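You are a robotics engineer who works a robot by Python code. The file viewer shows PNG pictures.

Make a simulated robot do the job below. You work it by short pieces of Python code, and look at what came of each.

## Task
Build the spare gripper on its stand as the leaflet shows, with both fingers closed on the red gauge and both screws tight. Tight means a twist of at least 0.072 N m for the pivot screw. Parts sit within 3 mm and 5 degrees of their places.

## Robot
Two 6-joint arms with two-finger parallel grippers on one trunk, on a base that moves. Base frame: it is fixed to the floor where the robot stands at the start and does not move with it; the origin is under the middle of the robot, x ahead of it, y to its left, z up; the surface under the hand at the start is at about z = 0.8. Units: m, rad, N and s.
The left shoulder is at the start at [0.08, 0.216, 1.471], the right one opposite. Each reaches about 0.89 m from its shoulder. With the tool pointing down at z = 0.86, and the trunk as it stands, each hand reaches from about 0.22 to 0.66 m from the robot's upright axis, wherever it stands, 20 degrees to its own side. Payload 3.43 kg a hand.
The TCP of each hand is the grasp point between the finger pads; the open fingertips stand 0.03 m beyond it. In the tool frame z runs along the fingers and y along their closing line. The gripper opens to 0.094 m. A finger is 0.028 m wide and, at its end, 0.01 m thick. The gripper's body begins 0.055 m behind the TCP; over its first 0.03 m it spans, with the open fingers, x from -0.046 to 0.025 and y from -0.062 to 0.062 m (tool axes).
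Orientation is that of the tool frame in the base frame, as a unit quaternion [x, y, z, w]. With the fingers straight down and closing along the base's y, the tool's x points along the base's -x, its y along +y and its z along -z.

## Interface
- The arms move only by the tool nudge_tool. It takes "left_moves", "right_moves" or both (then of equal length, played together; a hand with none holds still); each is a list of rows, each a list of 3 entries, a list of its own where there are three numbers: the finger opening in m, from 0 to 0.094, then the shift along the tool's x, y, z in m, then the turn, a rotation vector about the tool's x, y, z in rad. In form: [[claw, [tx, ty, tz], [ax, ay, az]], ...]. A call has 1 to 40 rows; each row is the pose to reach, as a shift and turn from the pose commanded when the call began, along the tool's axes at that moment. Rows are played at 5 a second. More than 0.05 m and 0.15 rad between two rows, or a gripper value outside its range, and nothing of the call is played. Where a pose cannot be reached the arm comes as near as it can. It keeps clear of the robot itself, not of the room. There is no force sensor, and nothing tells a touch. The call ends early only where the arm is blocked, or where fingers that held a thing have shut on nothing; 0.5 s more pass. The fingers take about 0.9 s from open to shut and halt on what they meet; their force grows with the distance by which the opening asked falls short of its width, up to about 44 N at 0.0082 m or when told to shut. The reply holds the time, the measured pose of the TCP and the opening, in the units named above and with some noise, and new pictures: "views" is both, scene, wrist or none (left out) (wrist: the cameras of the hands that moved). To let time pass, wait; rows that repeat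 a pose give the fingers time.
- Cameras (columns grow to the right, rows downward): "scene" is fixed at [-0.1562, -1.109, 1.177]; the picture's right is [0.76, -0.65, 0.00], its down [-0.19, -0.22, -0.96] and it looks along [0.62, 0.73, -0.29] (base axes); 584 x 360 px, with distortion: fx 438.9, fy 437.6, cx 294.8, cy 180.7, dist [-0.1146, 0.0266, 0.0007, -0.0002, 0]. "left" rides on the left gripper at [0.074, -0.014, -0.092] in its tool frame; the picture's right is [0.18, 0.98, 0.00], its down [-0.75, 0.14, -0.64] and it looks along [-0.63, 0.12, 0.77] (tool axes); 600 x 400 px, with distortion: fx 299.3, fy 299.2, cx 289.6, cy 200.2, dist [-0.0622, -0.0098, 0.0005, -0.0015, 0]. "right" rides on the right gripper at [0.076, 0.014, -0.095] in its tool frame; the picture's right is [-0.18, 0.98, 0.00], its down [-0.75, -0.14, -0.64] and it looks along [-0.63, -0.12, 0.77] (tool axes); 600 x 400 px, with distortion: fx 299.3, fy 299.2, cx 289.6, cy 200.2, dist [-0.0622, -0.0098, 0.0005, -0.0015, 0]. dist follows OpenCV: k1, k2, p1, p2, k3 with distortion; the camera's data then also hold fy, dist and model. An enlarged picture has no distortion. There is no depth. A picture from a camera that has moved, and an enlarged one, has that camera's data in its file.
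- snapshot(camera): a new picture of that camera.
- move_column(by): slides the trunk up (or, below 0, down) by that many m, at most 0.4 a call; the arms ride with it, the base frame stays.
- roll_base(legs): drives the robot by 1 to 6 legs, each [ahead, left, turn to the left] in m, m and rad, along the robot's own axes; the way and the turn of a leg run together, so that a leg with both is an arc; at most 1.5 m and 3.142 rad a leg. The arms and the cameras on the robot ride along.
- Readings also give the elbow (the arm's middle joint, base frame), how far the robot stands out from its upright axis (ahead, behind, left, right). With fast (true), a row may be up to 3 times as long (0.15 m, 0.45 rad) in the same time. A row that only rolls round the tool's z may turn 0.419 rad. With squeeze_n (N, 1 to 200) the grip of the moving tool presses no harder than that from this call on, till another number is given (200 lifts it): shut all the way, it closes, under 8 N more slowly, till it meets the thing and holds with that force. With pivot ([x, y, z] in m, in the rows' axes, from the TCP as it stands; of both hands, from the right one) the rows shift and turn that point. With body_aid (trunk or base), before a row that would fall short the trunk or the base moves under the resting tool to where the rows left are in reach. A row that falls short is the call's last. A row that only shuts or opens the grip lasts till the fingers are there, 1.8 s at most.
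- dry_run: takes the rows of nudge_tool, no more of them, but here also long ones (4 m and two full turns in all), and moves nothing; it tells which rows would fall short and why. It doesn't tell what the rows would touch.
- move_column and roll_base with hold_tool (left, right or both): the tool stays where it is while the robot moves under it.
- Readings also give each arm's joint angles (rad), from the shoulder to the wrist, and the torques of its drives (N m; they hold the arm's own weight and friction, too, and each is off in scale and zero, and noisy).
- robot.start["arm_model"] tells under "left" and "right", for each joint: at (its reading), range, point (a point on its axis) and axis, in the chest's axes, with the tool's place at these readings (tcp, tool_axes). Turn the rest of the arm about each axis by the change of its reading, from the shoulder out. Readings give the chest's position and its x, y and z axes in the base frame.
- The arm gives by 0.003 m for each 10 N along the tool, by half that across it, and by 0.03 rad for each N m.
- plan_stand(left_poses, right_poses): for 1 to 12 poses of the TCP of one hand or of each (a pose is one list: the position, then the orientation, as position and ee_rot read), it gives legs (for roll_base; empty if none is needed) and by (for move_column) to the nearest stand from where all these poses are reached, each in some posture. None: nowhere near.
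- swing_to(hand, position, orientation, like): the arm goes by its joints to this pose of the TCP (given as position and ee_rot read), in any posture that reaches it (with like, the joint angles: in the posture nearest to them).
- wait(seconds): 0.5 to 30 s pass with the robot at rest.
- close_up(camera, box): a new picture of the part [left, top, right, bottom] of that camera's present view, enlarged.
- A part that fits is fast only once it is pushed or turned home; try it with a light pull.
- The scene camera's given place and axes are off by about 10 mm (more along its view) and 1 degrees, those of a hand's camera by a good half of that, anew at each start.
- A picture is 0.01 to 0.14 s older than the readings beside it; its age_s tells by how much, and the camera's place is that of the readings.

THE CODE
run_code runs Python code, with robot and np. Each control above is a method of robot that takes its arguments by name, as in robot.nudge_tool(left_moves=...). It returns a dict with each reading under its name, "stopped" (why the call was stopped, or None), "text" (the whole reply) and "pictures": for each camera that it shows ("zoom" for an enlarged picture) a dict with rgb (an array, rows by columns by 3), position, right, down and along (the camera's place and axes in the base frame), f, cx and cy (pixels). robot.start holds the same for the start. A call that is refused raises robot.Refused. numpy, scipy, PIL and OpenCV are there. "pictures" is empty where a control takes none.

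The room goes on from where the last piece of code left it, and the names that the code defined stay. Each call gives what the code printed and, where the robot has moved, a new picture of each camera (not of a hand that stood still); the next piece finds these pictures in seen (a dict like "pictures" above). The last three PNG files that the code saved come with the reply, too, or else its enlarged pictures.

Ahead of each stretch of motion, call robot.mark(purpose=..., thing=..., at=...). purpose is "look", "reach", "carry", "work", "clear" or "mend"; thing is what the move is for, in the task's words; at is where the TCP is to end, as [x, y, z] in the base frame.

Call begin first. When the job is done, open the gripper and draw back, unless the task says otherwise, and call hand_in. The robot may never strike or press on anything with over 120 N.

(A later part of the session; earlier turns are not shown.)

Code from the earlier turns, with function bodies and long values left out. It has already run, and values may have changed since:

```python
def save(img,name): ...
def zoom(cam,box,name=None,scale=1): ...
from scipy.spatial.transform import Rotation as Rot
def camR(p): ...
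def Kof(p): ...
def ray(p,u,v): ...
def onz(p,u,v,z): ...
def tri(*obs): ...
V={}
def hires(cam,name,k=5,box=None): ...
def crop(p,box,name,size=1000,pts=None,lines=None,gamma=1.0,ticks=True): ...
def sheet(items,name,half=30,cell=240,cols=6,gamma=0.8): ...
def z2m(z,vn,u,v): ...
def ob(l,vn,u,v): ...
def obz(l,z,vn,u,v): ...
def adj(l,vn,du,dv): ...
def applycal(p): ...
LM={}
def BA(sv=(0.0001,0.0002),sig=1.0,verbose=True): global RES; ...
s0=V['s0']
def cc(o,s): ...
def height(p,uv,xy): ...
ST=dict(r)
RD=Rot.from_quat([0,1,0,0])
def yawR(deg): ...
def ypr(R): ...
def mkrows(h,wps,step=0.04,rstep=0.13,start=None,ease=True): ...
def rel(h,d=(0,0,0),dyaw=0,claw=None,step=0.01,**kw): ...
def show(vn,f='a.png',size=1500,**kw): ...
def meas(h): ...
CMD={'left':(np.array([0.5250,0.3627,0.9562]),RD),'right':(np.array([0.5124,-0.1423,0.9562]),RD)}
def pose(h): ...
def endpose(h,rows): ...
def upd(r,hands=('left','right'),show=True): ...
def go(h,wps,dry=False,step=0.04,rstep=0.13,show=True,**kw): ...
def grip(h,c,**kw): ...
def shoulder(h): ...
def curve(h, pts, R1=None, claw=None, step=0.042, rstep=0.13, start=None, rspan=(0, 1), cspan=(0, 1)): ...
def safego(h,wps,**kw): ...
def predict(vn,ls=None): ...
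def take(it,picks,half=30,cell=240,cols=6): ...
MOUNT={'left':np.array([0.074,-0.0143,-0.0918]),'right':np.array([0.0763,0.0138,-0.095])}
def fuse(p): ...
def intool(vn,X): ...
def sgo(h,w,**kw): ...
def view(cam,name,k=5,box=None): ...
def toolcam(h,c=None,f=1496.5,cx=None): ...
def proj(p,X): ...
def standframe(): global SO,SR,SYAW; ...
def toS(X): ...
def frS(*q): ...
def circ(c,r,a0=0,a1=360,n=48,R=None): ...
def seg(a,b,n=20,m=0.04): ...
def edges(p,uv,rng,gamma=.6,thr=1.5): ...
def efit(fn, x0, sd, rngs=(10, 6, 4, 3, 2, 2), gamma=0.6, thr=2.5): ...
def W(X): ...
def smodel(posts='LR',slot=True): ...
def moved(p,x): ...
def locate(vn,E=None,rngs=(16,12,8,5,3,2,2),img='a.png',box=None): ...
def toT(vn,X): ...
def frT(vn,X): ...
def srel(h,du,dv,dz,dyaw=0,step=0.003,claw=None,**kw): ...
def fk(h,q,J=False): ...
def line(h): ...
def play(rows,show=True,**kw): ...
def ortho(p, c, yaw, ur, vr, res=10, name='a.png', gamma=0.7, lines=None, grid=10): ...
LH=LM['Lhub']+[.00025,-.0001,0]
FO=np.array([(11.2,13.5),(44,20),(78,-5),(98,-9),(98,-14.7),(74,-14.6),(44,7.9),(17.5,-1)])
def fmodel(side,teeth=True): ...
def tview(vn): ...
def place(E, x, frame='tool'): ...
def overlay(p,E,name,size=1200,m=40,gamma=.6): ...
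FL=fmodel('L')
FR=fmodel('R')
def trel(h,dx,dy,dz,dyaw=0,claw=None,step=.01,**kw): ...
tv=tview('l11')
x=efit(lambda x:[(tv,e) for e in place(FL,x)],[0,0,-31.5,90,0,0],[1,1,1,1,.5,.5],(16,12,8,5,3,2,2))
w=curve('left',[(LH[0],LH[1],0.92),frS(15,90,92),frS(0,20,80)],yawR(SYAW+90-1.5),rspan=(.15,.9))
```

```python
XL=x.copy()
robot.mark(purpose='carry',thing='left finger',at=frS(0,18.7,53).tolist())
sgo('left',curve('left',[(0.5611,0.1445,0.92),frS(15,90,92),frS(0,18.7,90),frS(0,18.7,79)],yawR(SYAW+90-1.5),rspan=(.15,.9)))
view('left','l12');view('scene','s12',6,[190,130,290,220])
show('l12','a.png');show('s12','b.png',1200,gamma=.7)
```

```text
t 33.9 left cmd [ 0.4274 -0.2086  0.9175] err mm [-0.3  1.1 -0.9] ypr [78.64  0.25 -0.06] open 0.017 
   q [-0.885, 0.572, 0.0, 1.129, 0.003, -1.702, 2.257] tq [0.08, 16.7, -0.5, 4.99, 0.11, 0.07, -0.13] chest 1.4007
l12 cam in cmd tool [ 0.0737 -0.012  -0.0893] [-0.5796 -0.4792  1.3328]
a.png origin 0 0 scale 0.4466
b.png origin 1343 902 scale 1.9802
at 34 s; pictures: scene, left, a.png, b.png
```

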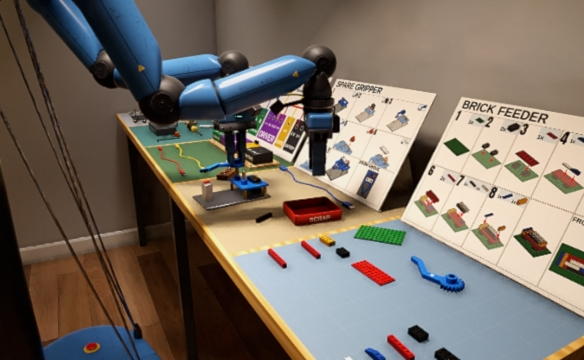

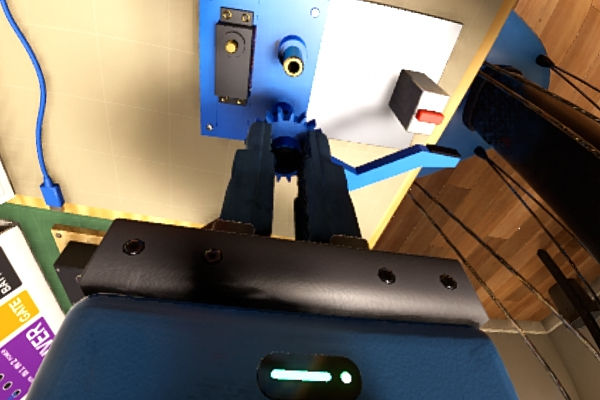

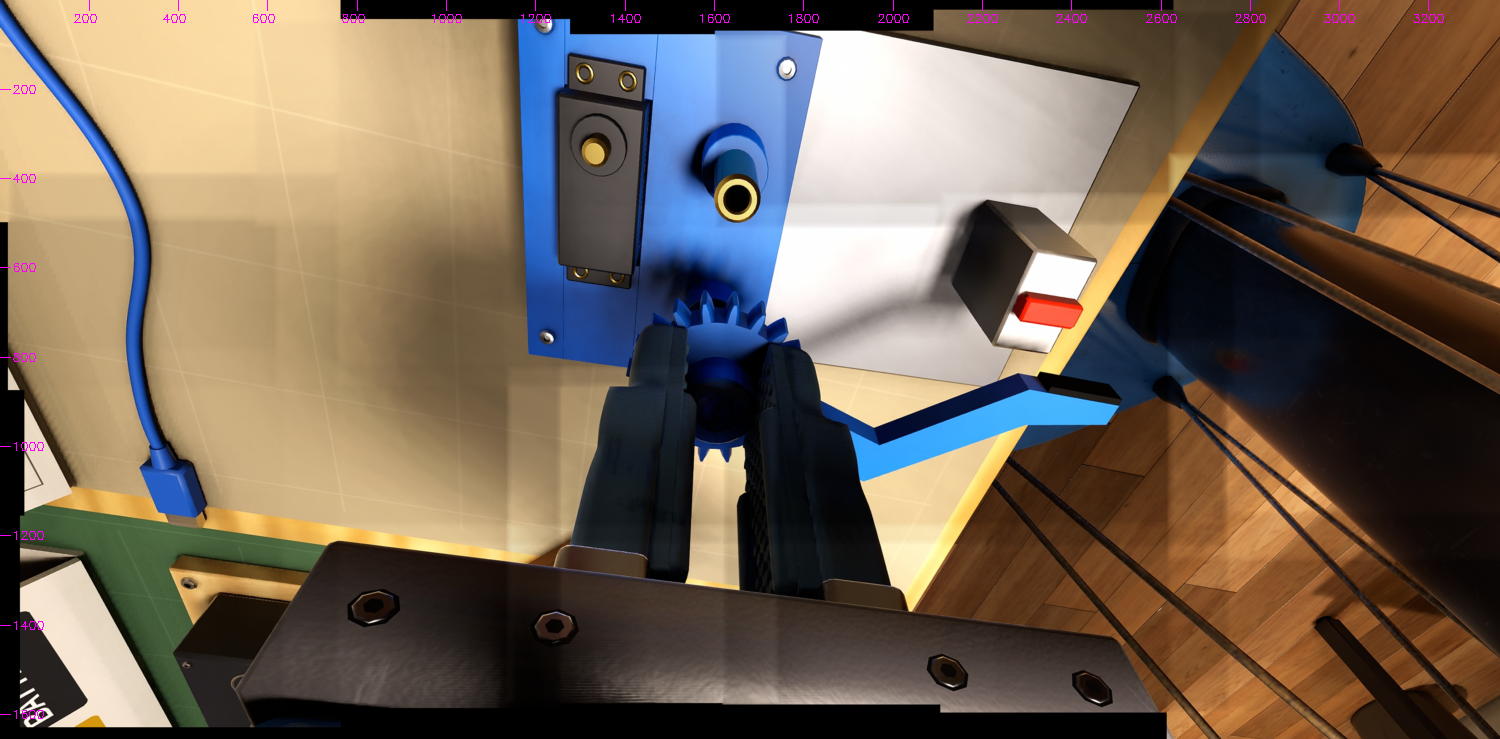

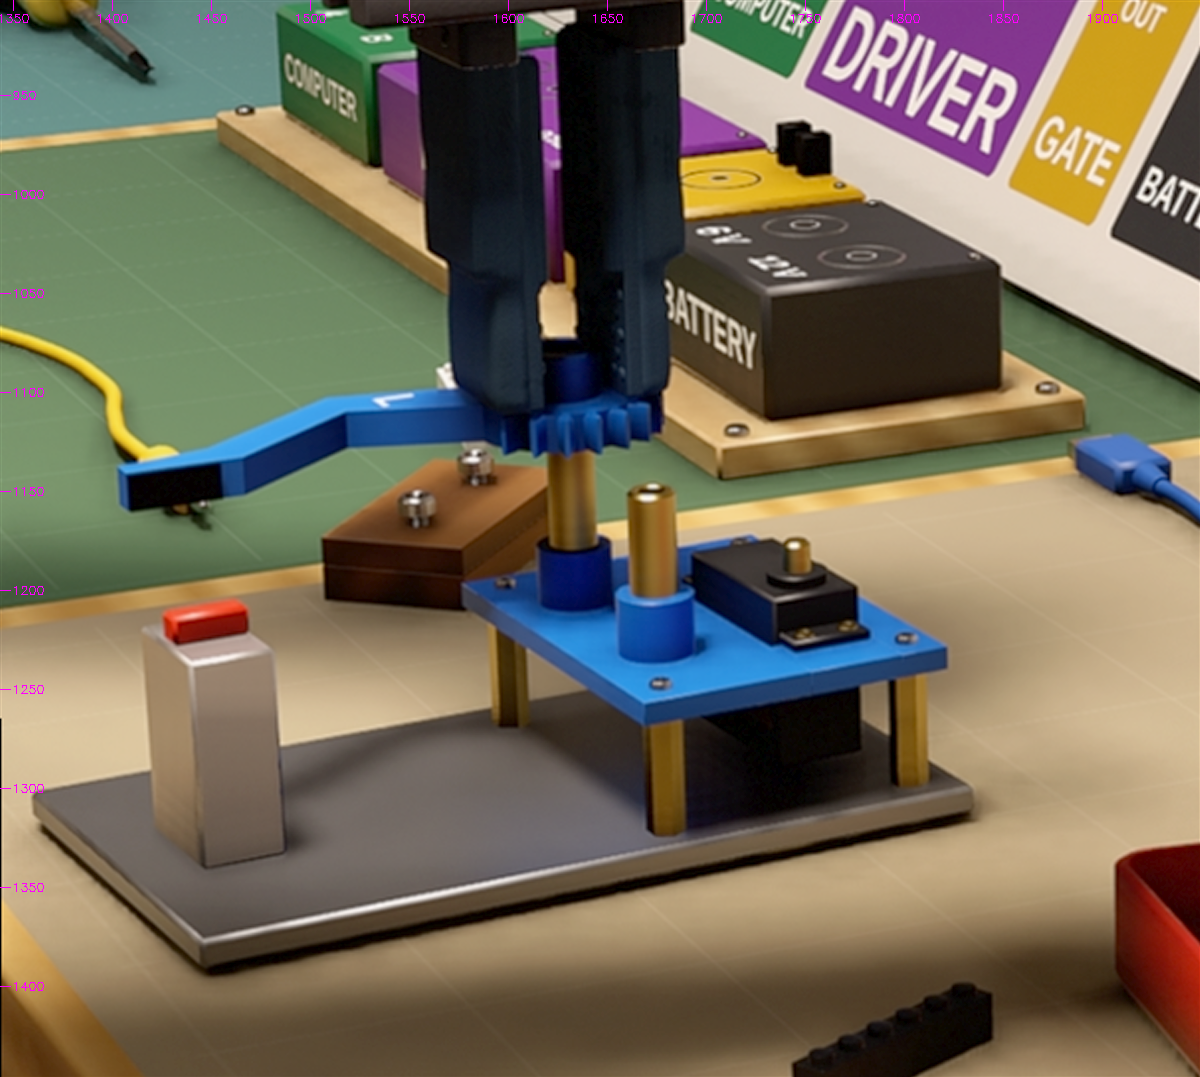

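```python
def smodel2(posts='R'):
    E=smodel(posts,False)
    return E
locate('l12',smodel2('R'),img=None)
def t2s(vn,x):
    R=SR.inv()*V[vn]['Rv']*RD.inv()*Rot.from_euler('zyx',x[3:6],degrees=True)
    return np.r_[toS(frT(vn,RD.inv().apply(x[:3]/1000))),R.as_euler('zyx',degrees=True)]
x0=t2s('l12',XL);print(x0)
x=efit(lambda x:[(V['l12'],e) for e in place(FL,x,'stand')],x0,[1,1,1,1,.5,.5],(8,5,3,2,2))
x=efit(lambda x:[(V['l12'],e) for e in place(FL,x,'stand')]+[(V['s12'],e) for e in place(FL[:7],x,'stand')],x0,[1,1,1,1,.5,.5],(8,5,3,2,2))
overlay(V['l12'],place(FL,x,'stand')+smodel2(),'a.png',1500);overlay(V['s12'],place(FL[:8],x,'stand')+smodel2(),'b.png',1300,20)
```

```text
efit [-0.985  0.396  0.208 -0.839 -1.356 -0.065] sd [0.109 0.088 0.109 0.562 0.664 0.544] inl 160/220 rms 0.41
l12 tcp in stand [-1.69 19.48 77.67] ypr [88.13  0.12 -0.18] cmd [-0.  18.7 79. ]
[ -1.7601  20.7188  45.6776 177.961    0.356   -0.0122]
efit [ -1.747  20.773  45.774 177.882   0.131  -0.092] sd [0.036 0.125 0.192 0.067 0.109 0.136] inl 196/314 rms 0.48
efit [ -1.656  20.375  46.223 177.737   0.037  -0.164] sd [0.024 0.069 0.107 0.047 0.074 0.106] inl 346/458 rms 0.54
a.png origin 1116 -85 scale 1.0512
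b.png origin 1383 1053 scale 2.8634
at 34 s; pictures: a.png, b.png
```

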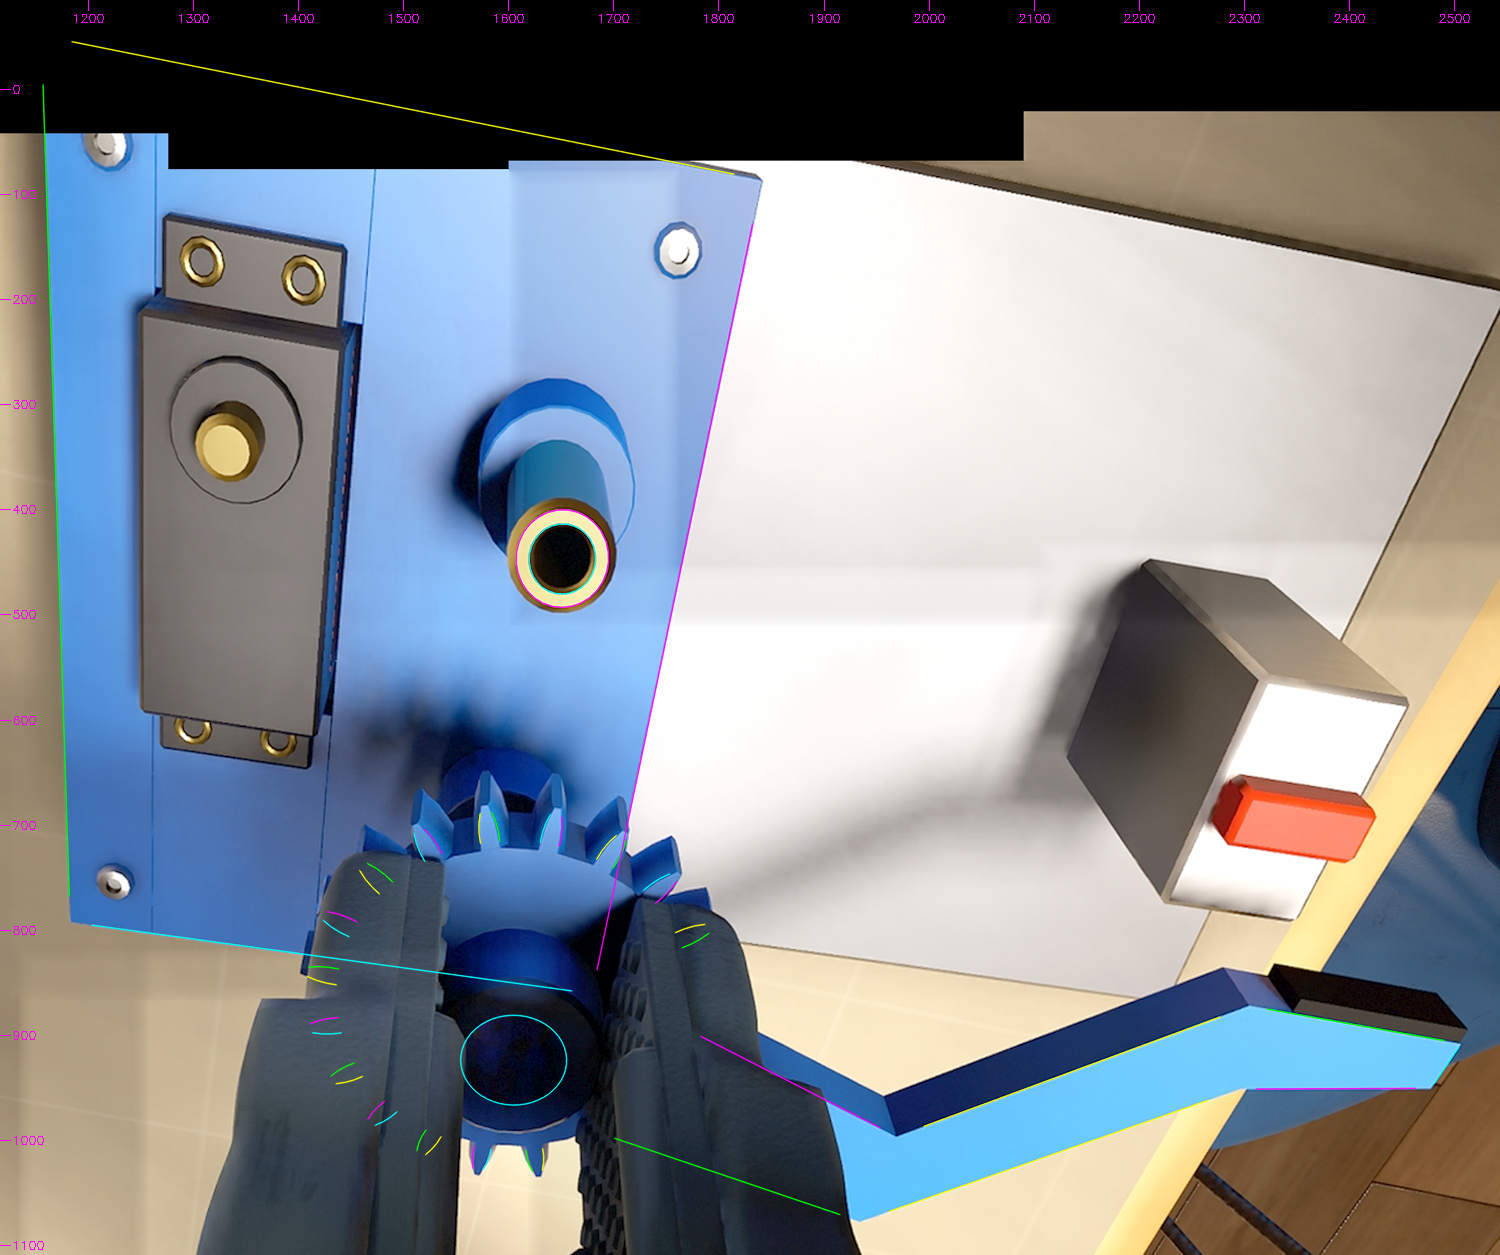

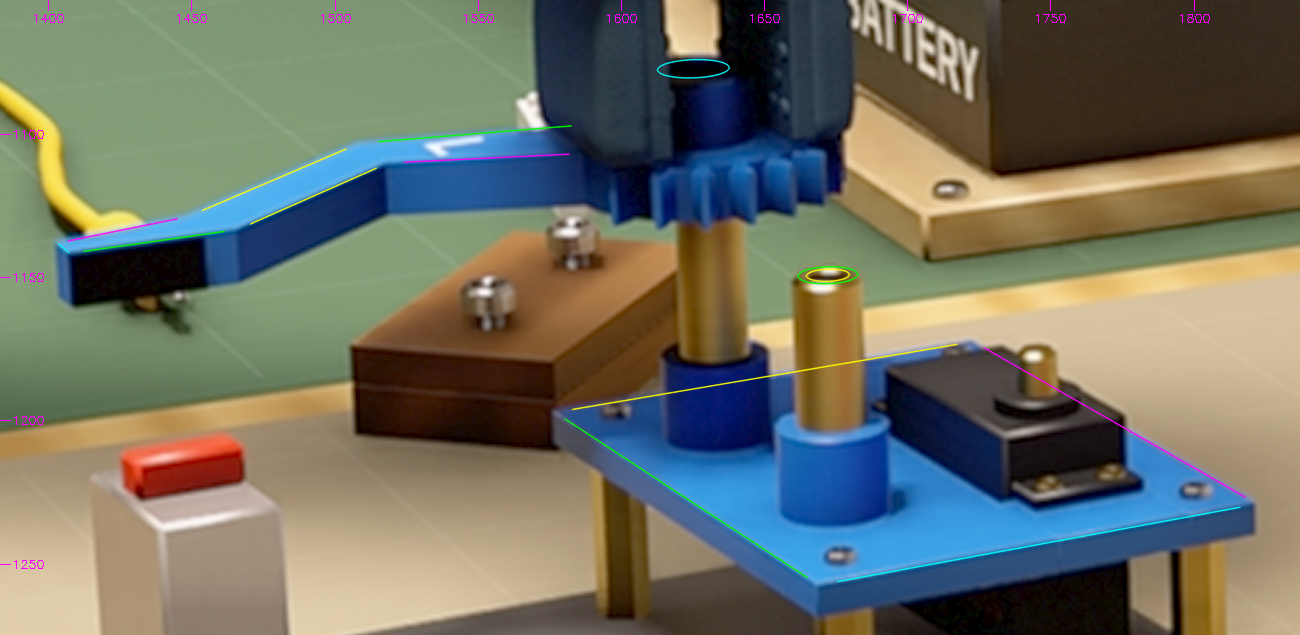

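```python
a=cc((1116,-85),1.0512);b=cc((1383,1053),2.8634)
for n,p,q in[('pillar far',(1262,681),(279,510)),('pillar near',(1407,702),(162,528)),('gauge near',(1372,810),(139,459)),('gauge far',(1243,789),(241,447)),('shaft',(226,452),(1036,351))]:
    X,e=tri((V['l12'],*a(*p)),(V['s12'],*b(*q)));print(n,toS(X).round(2),e)
srel('left',1.7,-.5,-1.0,dyaw=0.5)
view('left','l13',5,[170,0,500,220]);locate('l13',smodel2('R'),img=None)
XL[0]-=.2;XL[2]+=.25;print(t2s('l13',XL))
```

```text
pillar far [-80.46 -12.96  12.01] [9e-05, 9e-05]
pillar near [-97.43 -13.37  12.43] [0.00015, 0.00015]
gauge near [-96.11  -2.99  18.99] [0.00054, 0.00054]
gauge far [-81.17  -2.69  18.11] [0.00063, 0.00063]
shaft [ 32.46 -19.94  18.71] [5e-05, 5e-05]
t 34.6 left cmd [ 0.429  -0.2094  0.9165] err mm [-0.2  0.3 -1.3] ypr [79.45  0.09 -0.07] open 0.017 
   q [-0.883, 0.581, 0.0, 1.112, 0.003, -1.695, 2.271] tq [-0.86, 17.19, -0.89, 4.98, 0.06, 0.02, -0.06] chest 1.4007
l13 cam in cmd tool [ 0.0751 -0.0123 -0.0903] [-0.5832 -0.4782  1.3268]
efit [ 0.163  0.475  0.674 -2.408 -0.558 -0.478] sd [0.116 0.095 0.102 0.58  0.705 0.594] inl 148/220 rms 0.39
l13 tcp in stand [ 0.87 18.17 77.43] ypr [88.96  0.21 -0.13] cmd [ 1.7 18.2 78. ]
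[  0.7238  19.2224  45.6979 178.7913   0.4523   0.0143]
at 35 s; pictures: scene, 486_zoom.png, 487_zoom.png, 488_zoom.png
```

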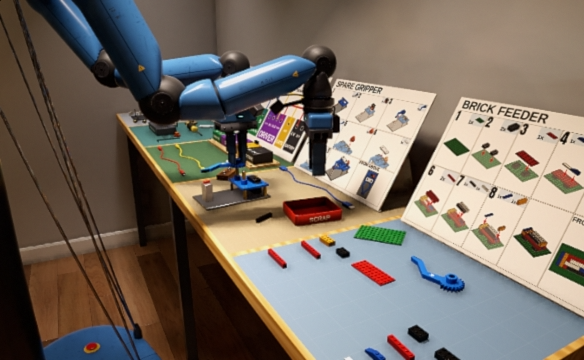

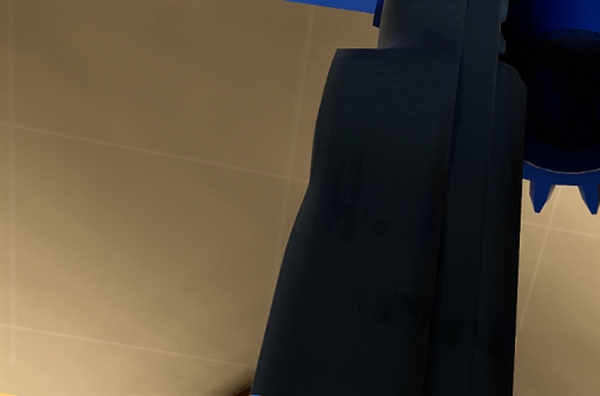

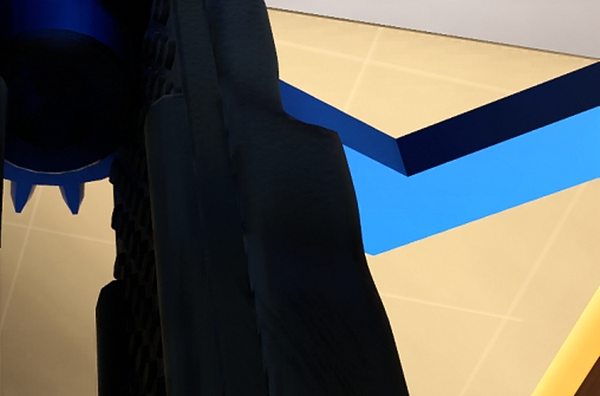

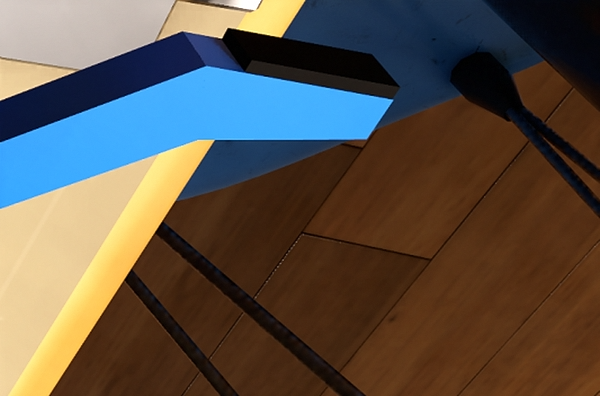

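```python
srel('left',-.55,.55,-1.2)
view('left','l14',5,[170,0,500,220]);locate('l14',smodel2('R'),img=None)
x=t2s('l14',XL);print(x)
overlay(V['l14'],place(FL,x,'stand')+smodel2(),'a.png',800)
```

```text
t 35.1 left cmd [ 0.4285 -0.2088  0.9153] err mm [-0.3 -1.3  0.4] ypr [79.45  0.09 -0.07] open 0.017 
   q [-0.883, 0.578, 0.0, 1.117, 0.003, -1.696, 2.269] tq [-0.28, 17.39, -0.56, 5.06, 0.11, -0.02, -0.02] chest 1.4007
l14 cam in cmd tool [ 0.0745 -0.013  -0.0921] [-0.5802 -0.4779  1.3243]
efit [-0.346  1.604 -0.036 -1.301 -1.172 -1.232] sd [0.102 0.094 0.097 0.603 0.593 0.571] inl 165/220 rms 0.41
l14 tcp in stand [ 0.37 19.4  76.86] ypr [89.04  0.03 -0.19] cmd [ 1.15 18.75 76.8 ]
[  0.3241  20.4371  45.1219 178.8658   0.2717  -0.0109]
a.png origin 1147 -87 scale 0.5718
at 35 s; pictures: scene, a.png
```

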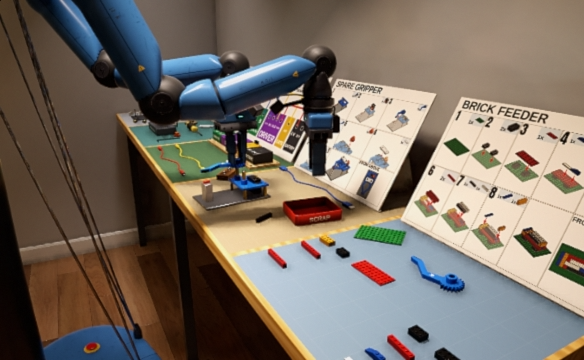

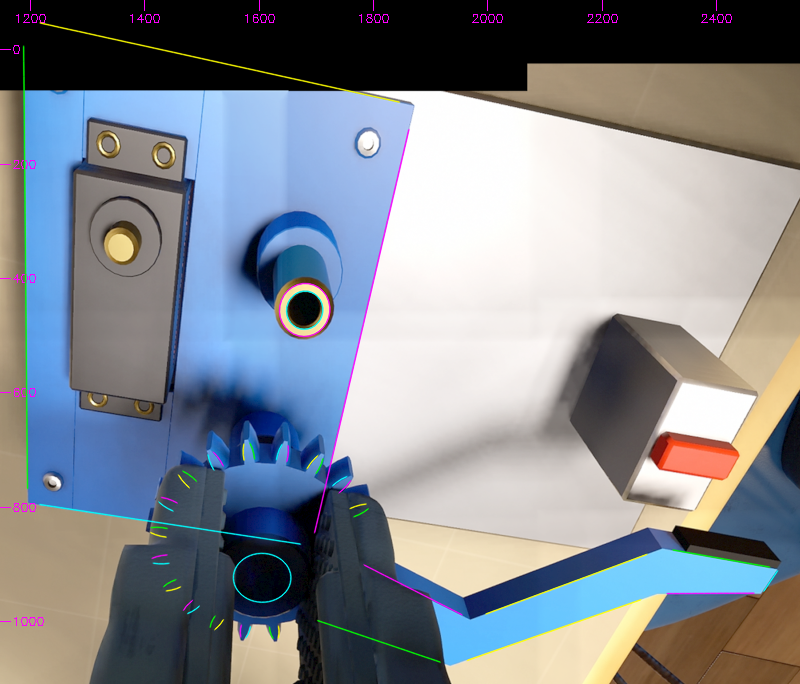

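```python
p,R=pose('left')
go('left',[(p+SR.apply([-.0002,-.0002,-.0012]),),(p+SR.apply([-.0002,-.0002,-.0065]),None,None,.002)])
view('left','l15',5,[170,0,500,220]);locate('l15',smodel2('R'),img=None)
x=t2s('l15',XL);print(x)
x=efit(lambda x:[(V['l15'],e) for e in place(FL,x,'stand')],x,[1,1,1,1,.5,.5],(12,8,5,3,2,2))
overlay(V['l15'],place(FL,x,'stand')+smodel2(),'a.png',800)
```

```text
t 36.4 left cmd [ 0.4283 -0.209   0.9088] err mm [ 0.6 -0.4 -1.3] ypr [79.45  0.09 -0.07] open 0.017 
   q [-0.883, 0.581, 0.0, 1.089, 0.003, -1.672, 2.271] tq [0.09, 17.49, -0.39, 4.82, 0.1, 0.14, -0.09] chest 1.4007
l15 cam in cmd tool [ 0.0757 -0.0131 -0.0903] [-0.582  -0.4767  1.3245]
efit [-0.12   1.178  0.763 -1.459 -0.748 -1.573] sd [0.104 0.084 0.087 0.526 0.658 0.576] inl 163/220 rms 0.44
l15 tcp in stand [ 0.5  18.67 69.78] ypr [89.04  0.16 -0.17] cmd [ 0.95 18.55 70.3 ]
[  0.3769  19.7041  38.0473 178.8708   0.4051  -0.0137]
efit [  0.396  19.918  37.952 178.848   0.272  -0.348] sd [0.037 0.118 0.186 0.063 0.099 0.114] inl 202/314 rms 0.48
a.png origin 1131 -74 scale 0.5666
at 36 s; pictures: scene, left, a.png
```

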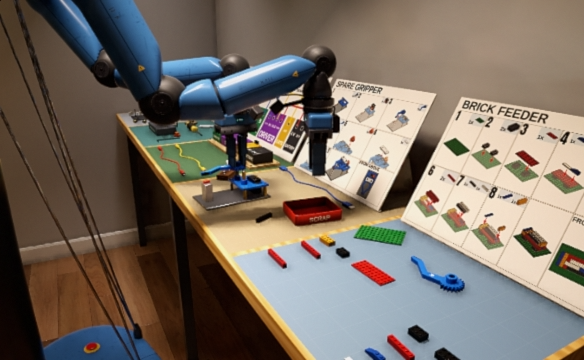

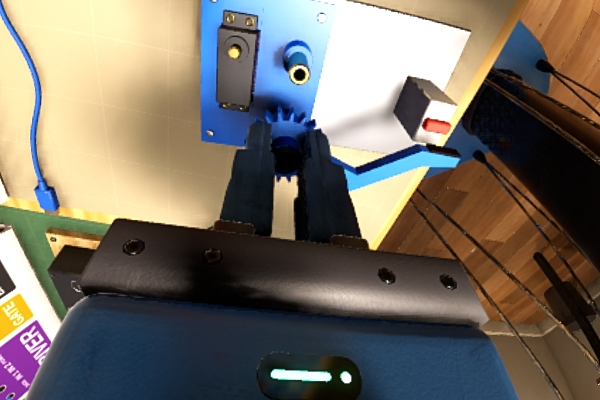

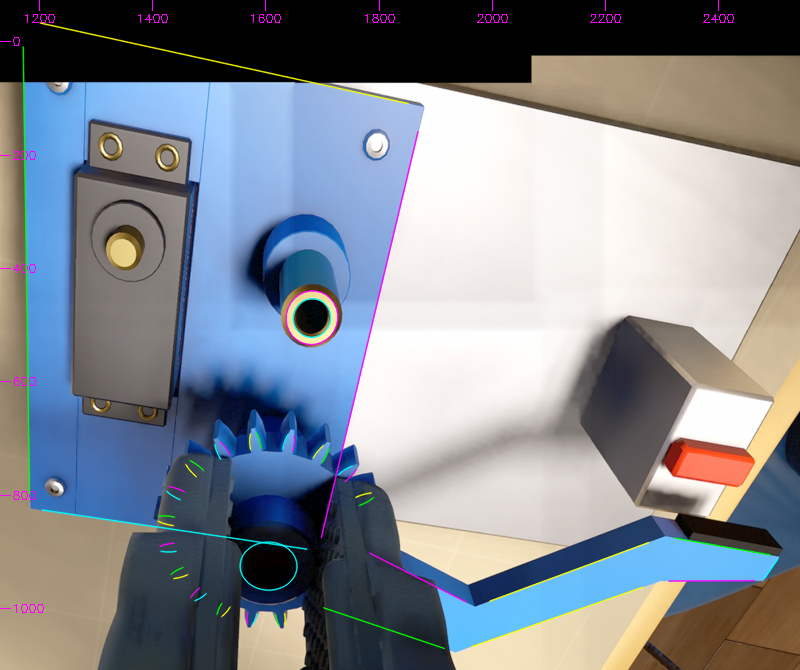

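```python
p,R=pose('left')
go('left',[(p+SR.apply([-.0003,0,-.016]),None,None,.004),(p+SR.apply([-.0003,0,-.0192]),Rot.from_euler('z',1.2,degrees=True)*R,None,.0016)])
view('left','l16',5,[170,0,500,220]);locate('l16',smodel2('R'),img=None)
x=t2s('l16',XL);print(x)
x=efit(lambda x:[(V['l16'],e) for e in place(FL,x,'stand')],x,[1,1,1,1,.5,.5],(12,8,5,3,2,2))
crop(V['l16'],[1350,550,2600,1150],'a.png',1400,gamma=.7)
view('scene','s16',6,[190,150,287,210]);show('s16','b.png',1100,gamma=.7)
```

```text
t 38.3 left cmd [ 0.428  -0.2089  0.8896] err mm [-0.6 -1.   0.1] ypr [80.43  0.17 -0.15] open 0.017 
   q [-0.883, 0.585, 0.0, 1.028, 0.002, -1.614, 2.29] tq [-0.35, 16.31, -0.59, 5.39, 0.09, 0.3, 0.03] chest 1.4015
l16 cam in cmd tool [ 0.0746 -0.0135 -0.0931] [-0.5804 -0.4782  1.3258]
efit [ 0.177  0.711  1.333 -1.44  -0.068 -1.731] sd [0.095 0.081 0.069 0.539 0.65  0.568] inl 146/220 rms 0.40
l16 tcp in stand [ 0.35 18.41 52.86] ypr [90.13  0.12 -0.19] cmd [ 0.65 18.55 51.1 ]
[  0.2345  19.4362  21.1272 179.9581   0.3586  -0.0316]
efit [  0.262  19.482  21.02  179.821   0.267  -0.057] sd [0.038 0.124 0.199 0.066 0.109 0.107] inl 195/314 rms 0.48
a.png origin 1350 550 scale 1.12
b.png origin 1344 1024 scale 1.8676
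at 38 s; pictures: scene, left, a.png, b.png
```

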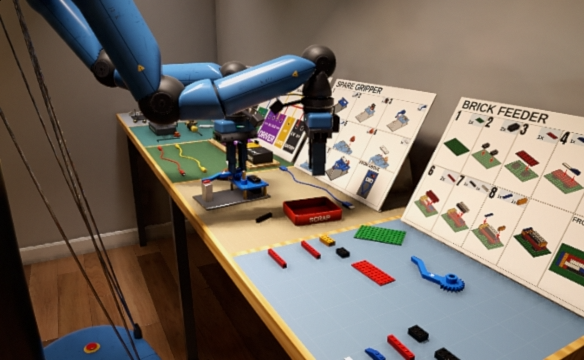

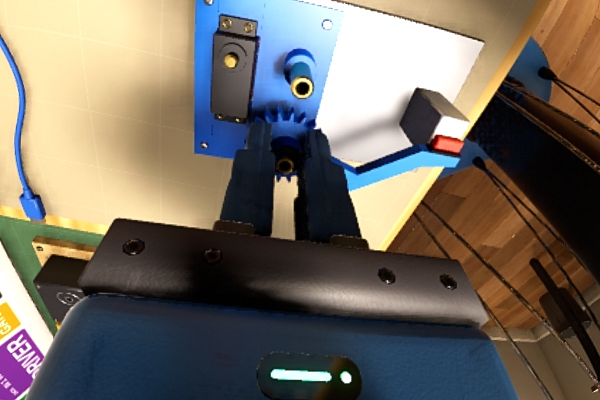

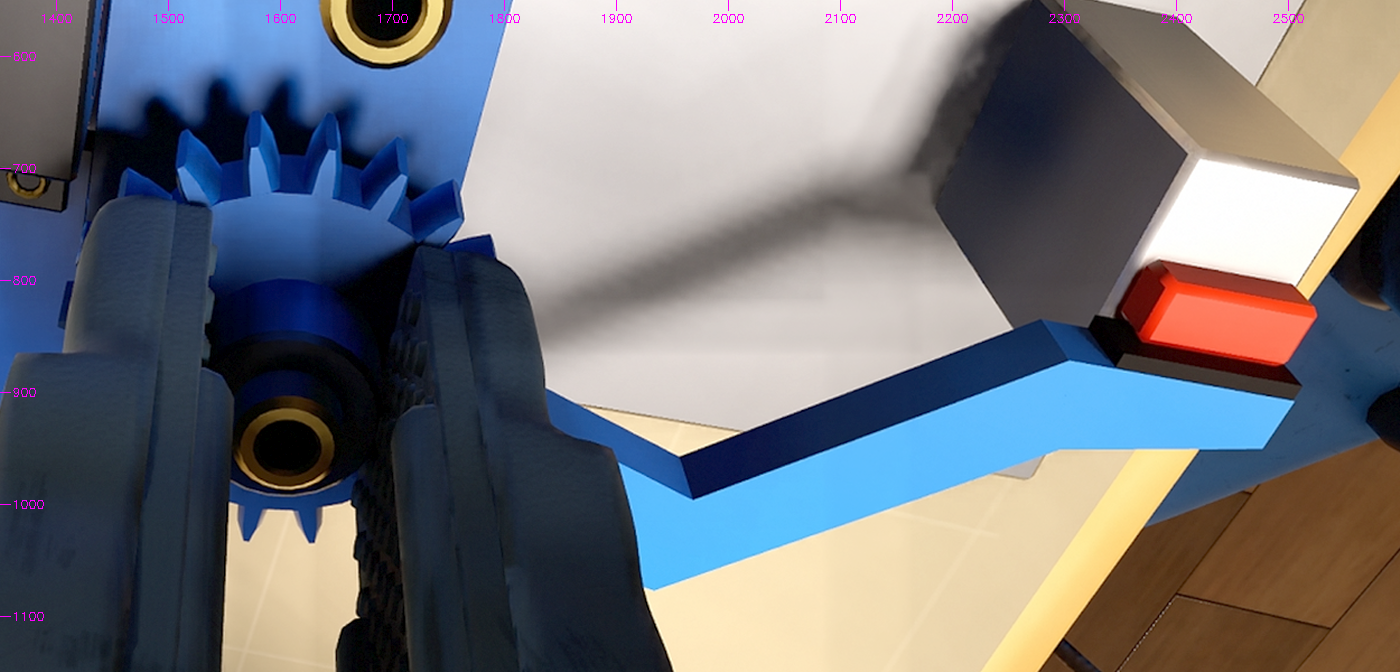

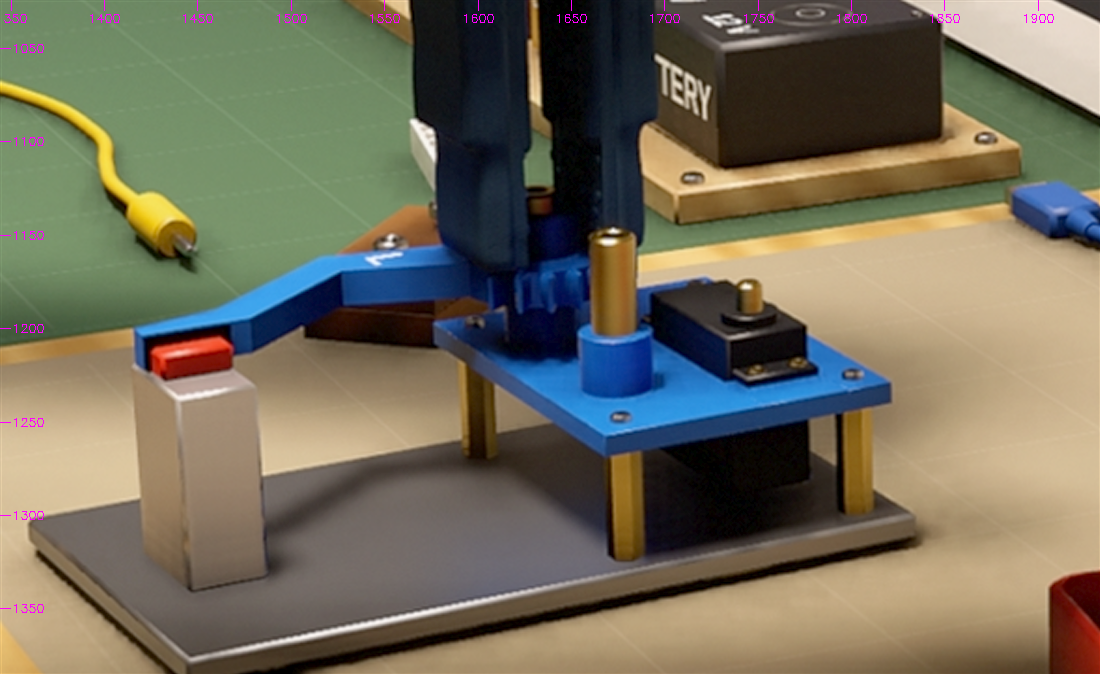

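```python
robot.mark(purpose='clear',thing='left finger',at=[0.54,0.12,0.945])
p,R=pose('left')
go('left',[(p+SR.apply([-.0002,.0003,.0015]),Rot.from_euler('z',.6,degrees=True)*R),(None,None,0.022),(None,None,0.03)],show=False)
sgo('left',curve('left',[frS(.4,18.9,100),(0.54,0.12,0.945)],yawR(0),rspan=(.2,1)))
print('leg',onz(s0,432/.4077,657/.4077,0),onz(s0,540/.4077,620/.4077,0.6), 'base',onz(s0,478/.4077,950/.4077,0.25))
view('scene','s17',6,[190,150,287,210]);show('s17','b.png',1100,gamma=.7)
RH=LM['Rhub']+[-.00015,0,0]
print(robot.plan_stand(right_poses=[[*RH[:2],0.839,*yawR(171.2).as_quat()],[*frS(0,-20,85),*yawR(-99.6).as_quat()]])['text'])
```

```text
t 43.1 left cmd [0.54  0.12  0.945] err mm [ 0.2 -1.8  0.7] ypr [-0.11 -0.11  0.11] open 0.0302 
   q [-0.208, 0.353, 0.0, 1.576, -0.002, -1.929, 0.206] tq [0.01, 13.7, -0.21, 4.57, -0.08, 0.0, 0.04] chest 1.402
leg [0.7034 1.2637 0.    ] [0.4126 0.0737 0.6   ] base [ 0.2449 -0.0326  0.25  ]
b.png origin 1344 1024 scale 1.8676
legs: [[0.075, -0.3, 0.0], [0.0, 0.0, 0.262]]
by: 0.0
at 43 s; pictures: scene, left, b.png
```

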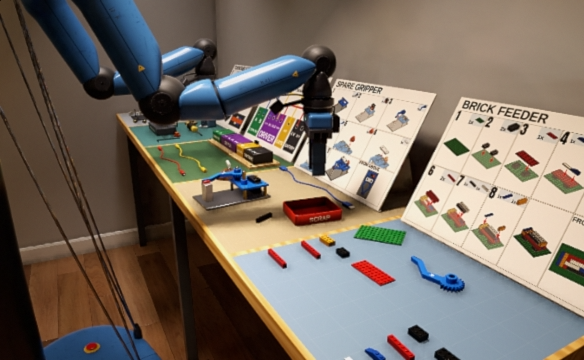

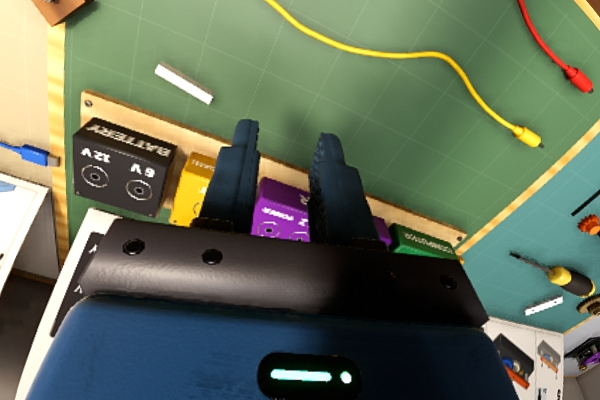

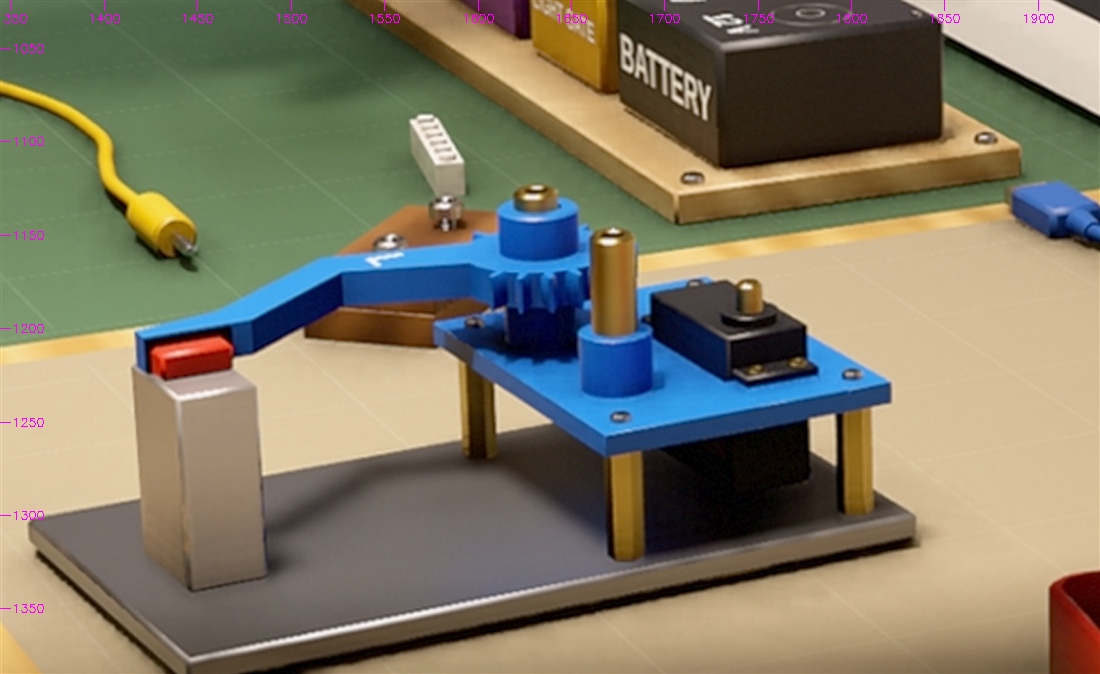

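```python
view('left','l17')
def resync(hands=('left','right')):
    for h in hands:
        p,R=meas(h);c=robot.snapshot(camera=h)['pictures'][h];p=(p+np.array(c['position'])-R.apply(MOUNT[h]))/2
        d=(R*CMD[h][1].inv()).as_rotvec()[2];CMD[h]=(p,Rot.from_euler('z',d)*CMD[h][1])
def roll(legs,**kw):
    r=robot.roll_base(legs=legs,**kw);upd(r,show=False);resync();upd(r);print(r['robot x, y, heading'],r['stands out'],{k:r[k] for k in r if k not in robot.start});return r
def column(by,**kw):
    z=ST['chest position'][2];r=robot.move_column(by=by,**kw)
    for h in CMD:
        if kw.get('hold_tool') not in(h,'both'):CMD[h]=(CMD[h][0]+[0,0,r['chest position'][2]-z],CMD[h][1])
    return upd(r)
robot.mark(purpose='reach',thing='right finger',at=[RH[0],RH[1],0.839])
roll([[-0.04,-0.21,0]],hold_tool='left')
print(np.linalg.norm(RH[:2]-shoulder('right')[:2]))
w=curve('right',[(RH[0],RH[1]+.02,0.905),(RH[0],RH[1],0.858)],yawR(-188.8),0.034,rspan=(0,.9))
go('right',w+[((RH[0],RH[1],0.838),)],dry=True,rstep=.148)
show('l17')
```

```text
l17 cam in cmd tool [ 0.074  -0.0158 -0.0915] [-0.5818 -0.483   1.3284]
t 47.7 left cmd [0.5427 0.1195 0.9458] err mm [0.5 0.1 0.5] ypr [-0.34  0.11 -0.11] open 0.0302 
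   q [0.223, 0.476, 0.0, 1.382, 0.0, -1.859, -0.223] tq [0.26, 15.31, 0.09, 4.63, -0.11, 0.11, 0.04] chest 1.401
t 47.7 right cmd [ 0.4456 -0.6406  0.9299] err mm [ 0.4 -0.3  0. ] ypr [-35.17  -0.14   0.07] open 0.0407 
   q [0.489, 0.319, 0.0, 1.576, 0.0, -1.894, 0.12] tq [-1.32, 10.72, 0.12, 3.39, -0.01, 0.08, -0.04] chest 1.401
[-0.0417, -0.2079, -0.006] [0.627, 0.374, 0.377, 0.487] {}
0.5521562894135926
26 every row is in reach
a.png origin 0 0 scale 0.4466
at 48 s; pictures: scene, right, a.png
```

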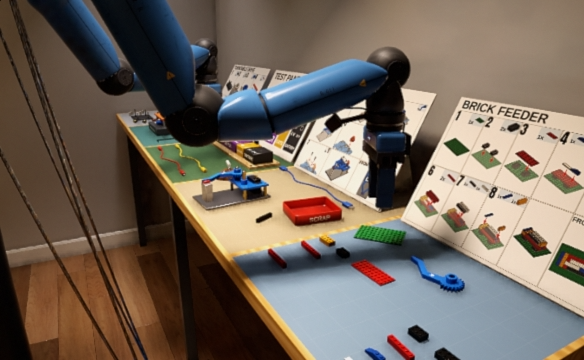

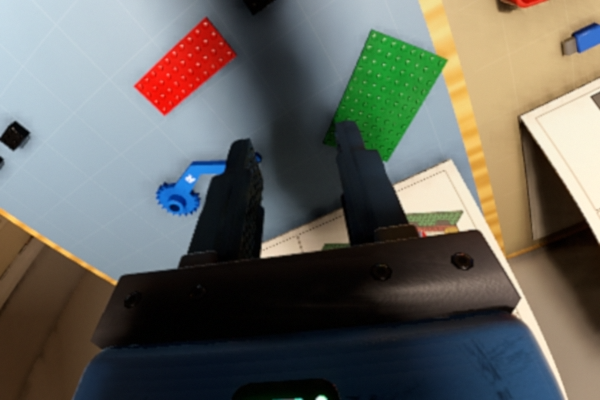

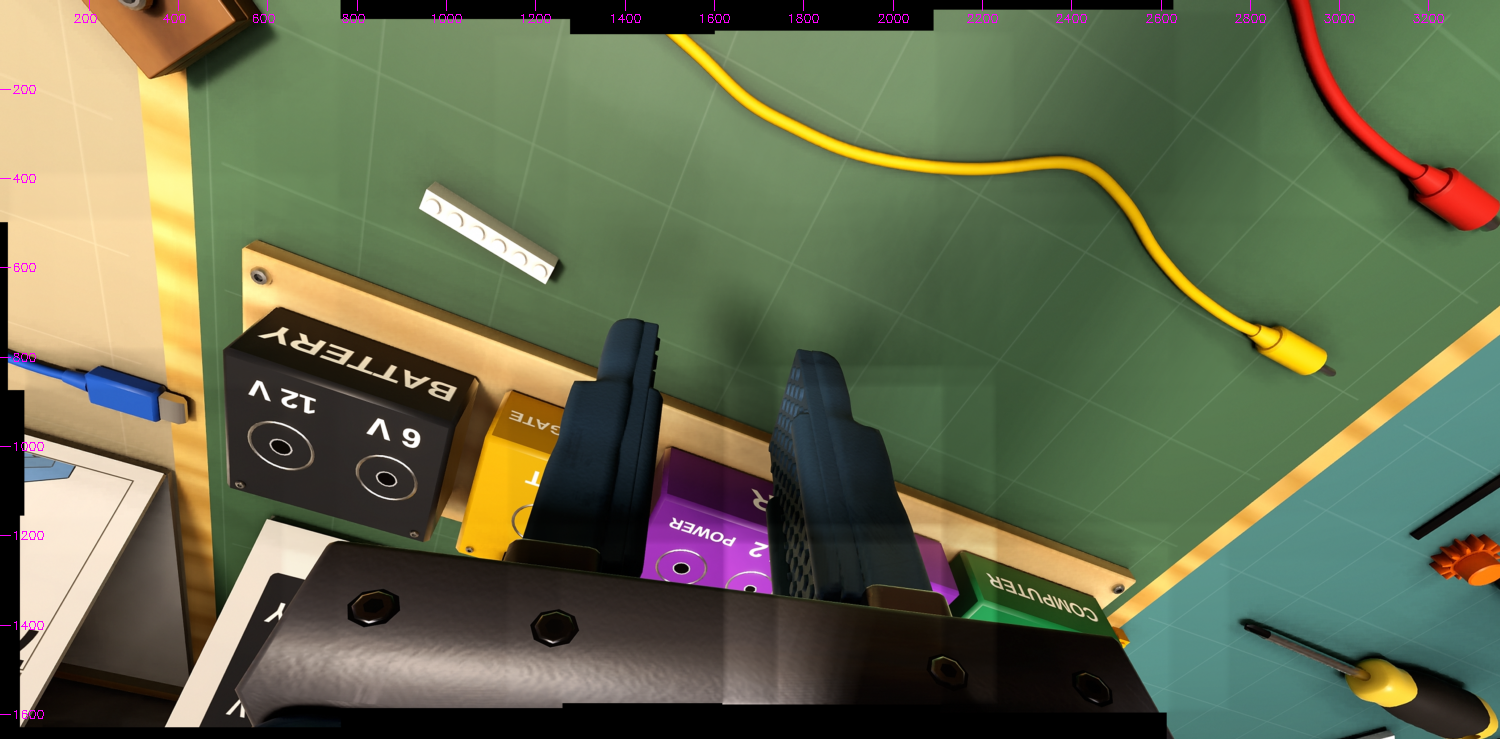

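```python
view('left','l18',5,[440,150,600,400])
sgo('right',w)
view('right','r18');tv=tview('r18')
g=RD.apply(intool('r18',[*RH[:2],0.808]))*1000;print(g)
x=efit(lambda x:[(tv,e) for e in place(FR,x)],[*g,-90,0,0],[3,3,2,2,.2,.2],(24,16,12,8,5,3,2,2))
overlay(tv,place(FR,x),'a.png',1200);show('l18','b.png',1000)
```

```text
l18 cam in cmd tool [ 0.0744 -0.0142 -0.0915] [-0.581  -0.4808  1.3247]
t 53.0 right cmd [ 0.4388 -0.8023  0.858 ] err mm [ 0.4  1.  -1.7] ypr [171.51  -0.01   0.11] open 0.0348 
   q [0.754, 0.611, 0.0, 0.876, -0.002, -1.487, 2.531] tq [-1.15, 13.95, -0.05, 3.59, -0.02, 0.16, -0.08] chest 1.3998
r18 cam in cmd tool [ 0.0761  0.0137 -0.0931] [-0.5099 -0.6074  1.6699]
[ -0.0253   0.4409 -48.5748]
efit [ -1.297   1.25  -48.563 -90.325  -0.004  -0.036] sd [0.097 0.029 0.173 0.052 0.093 0.093] inl 233/314 rms 0.56
a.png origin 763 567 scale 1.0619
b.png origin 2394 810 scale 0.6998
at 53 s; pictures: scene, right, a.png, b.png
```

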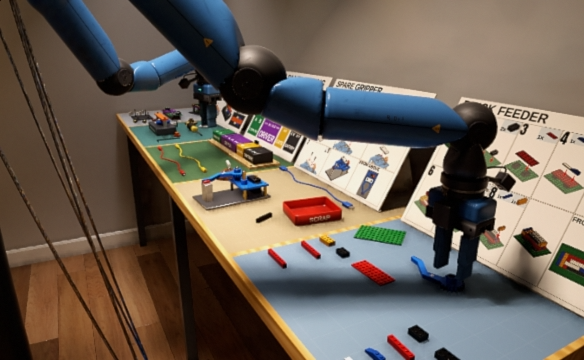

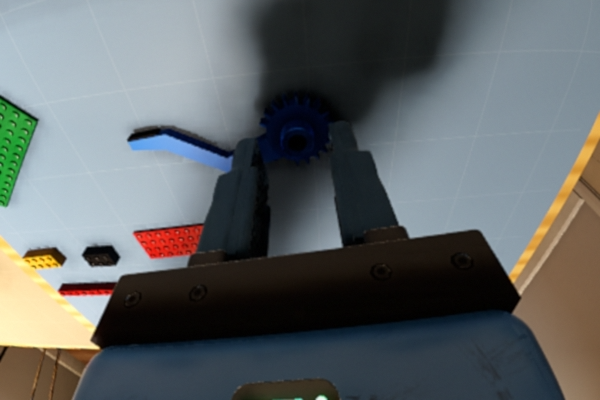

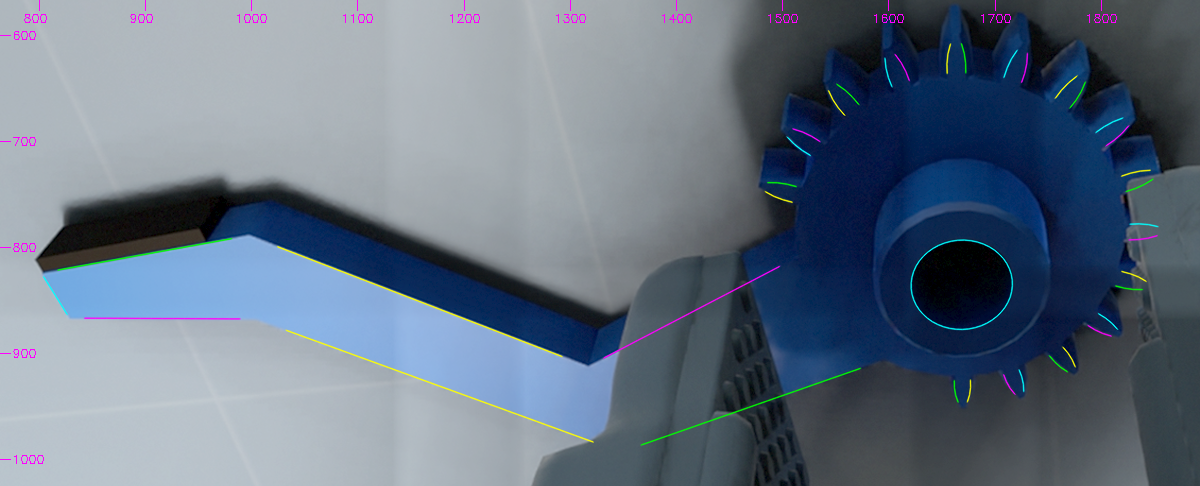

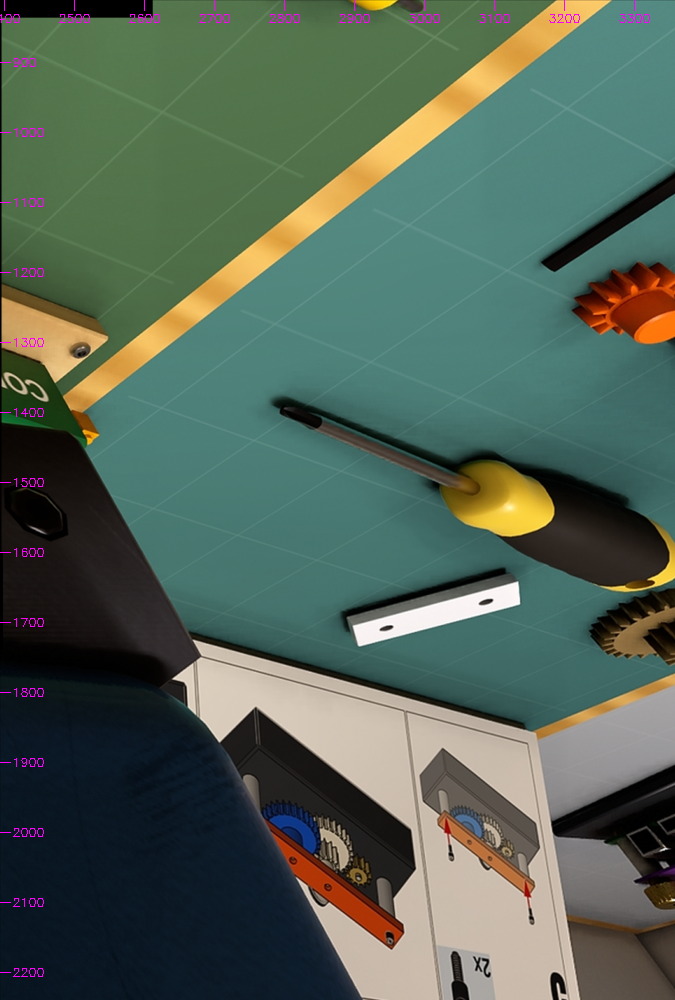

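```python
trel('right',-1.1,1.1,-17.2,-.1,0.028)
grip('right',0.0,squeeze_n=20)
view('right','r19',5,[70,60,380,230]);tv=tview('r19')
XR=efit(lambda x:[(tv,e) for e in place(FR,x)],[0,0,-31.5,-90,0,0],[1,1,1,1,.5,.5],(16,12,8,5,3,2,2))
overlay(tv,place(FR,XR),'a.png',1100)
```

```text
t 54.3 right cmd [ 0.4397 -0.8035  0.8408] err mm [0.7 1.4 0.1] ypr [171.17   0.24  -0.1 ] open 0.0267 
   q [0.754, 0.641, 0.0, 0.771, -0.002, -1.414, 2.538] tq [-1.17, 13.95, 0.13, 3.41, 0.0, 0.14, -0.02] chest 1.3998
t 55.4 right cmd [ 0.4397 -0.8035  0.8408] err mm [0.3 1.3 0.1] ypr [171.28  -0.2   -0.36] open 0.0171 
   q [0.754, 0.635, 0.0, 0.784, -0.002, -1.412, 2.536] tq [-1.08, 14.5, -0.01, 3.08, -0.12, 0.06, 0.0] chest 1.3998
r19 cam in cmd tool [ 0.0756  0.0138 -0.0955] [-0.5062 -0.6034  1.6779]
efit [  0.68    0.509 -31.786 -89.817  -0.044   0.138] sd [0.134 0.038 0.206 0.074 0.101 0.115] inl 189/314 rms 0.49
a.png origin 707 657 scale 0.9174
at 55 s; pictures: scene, right, a.png
```

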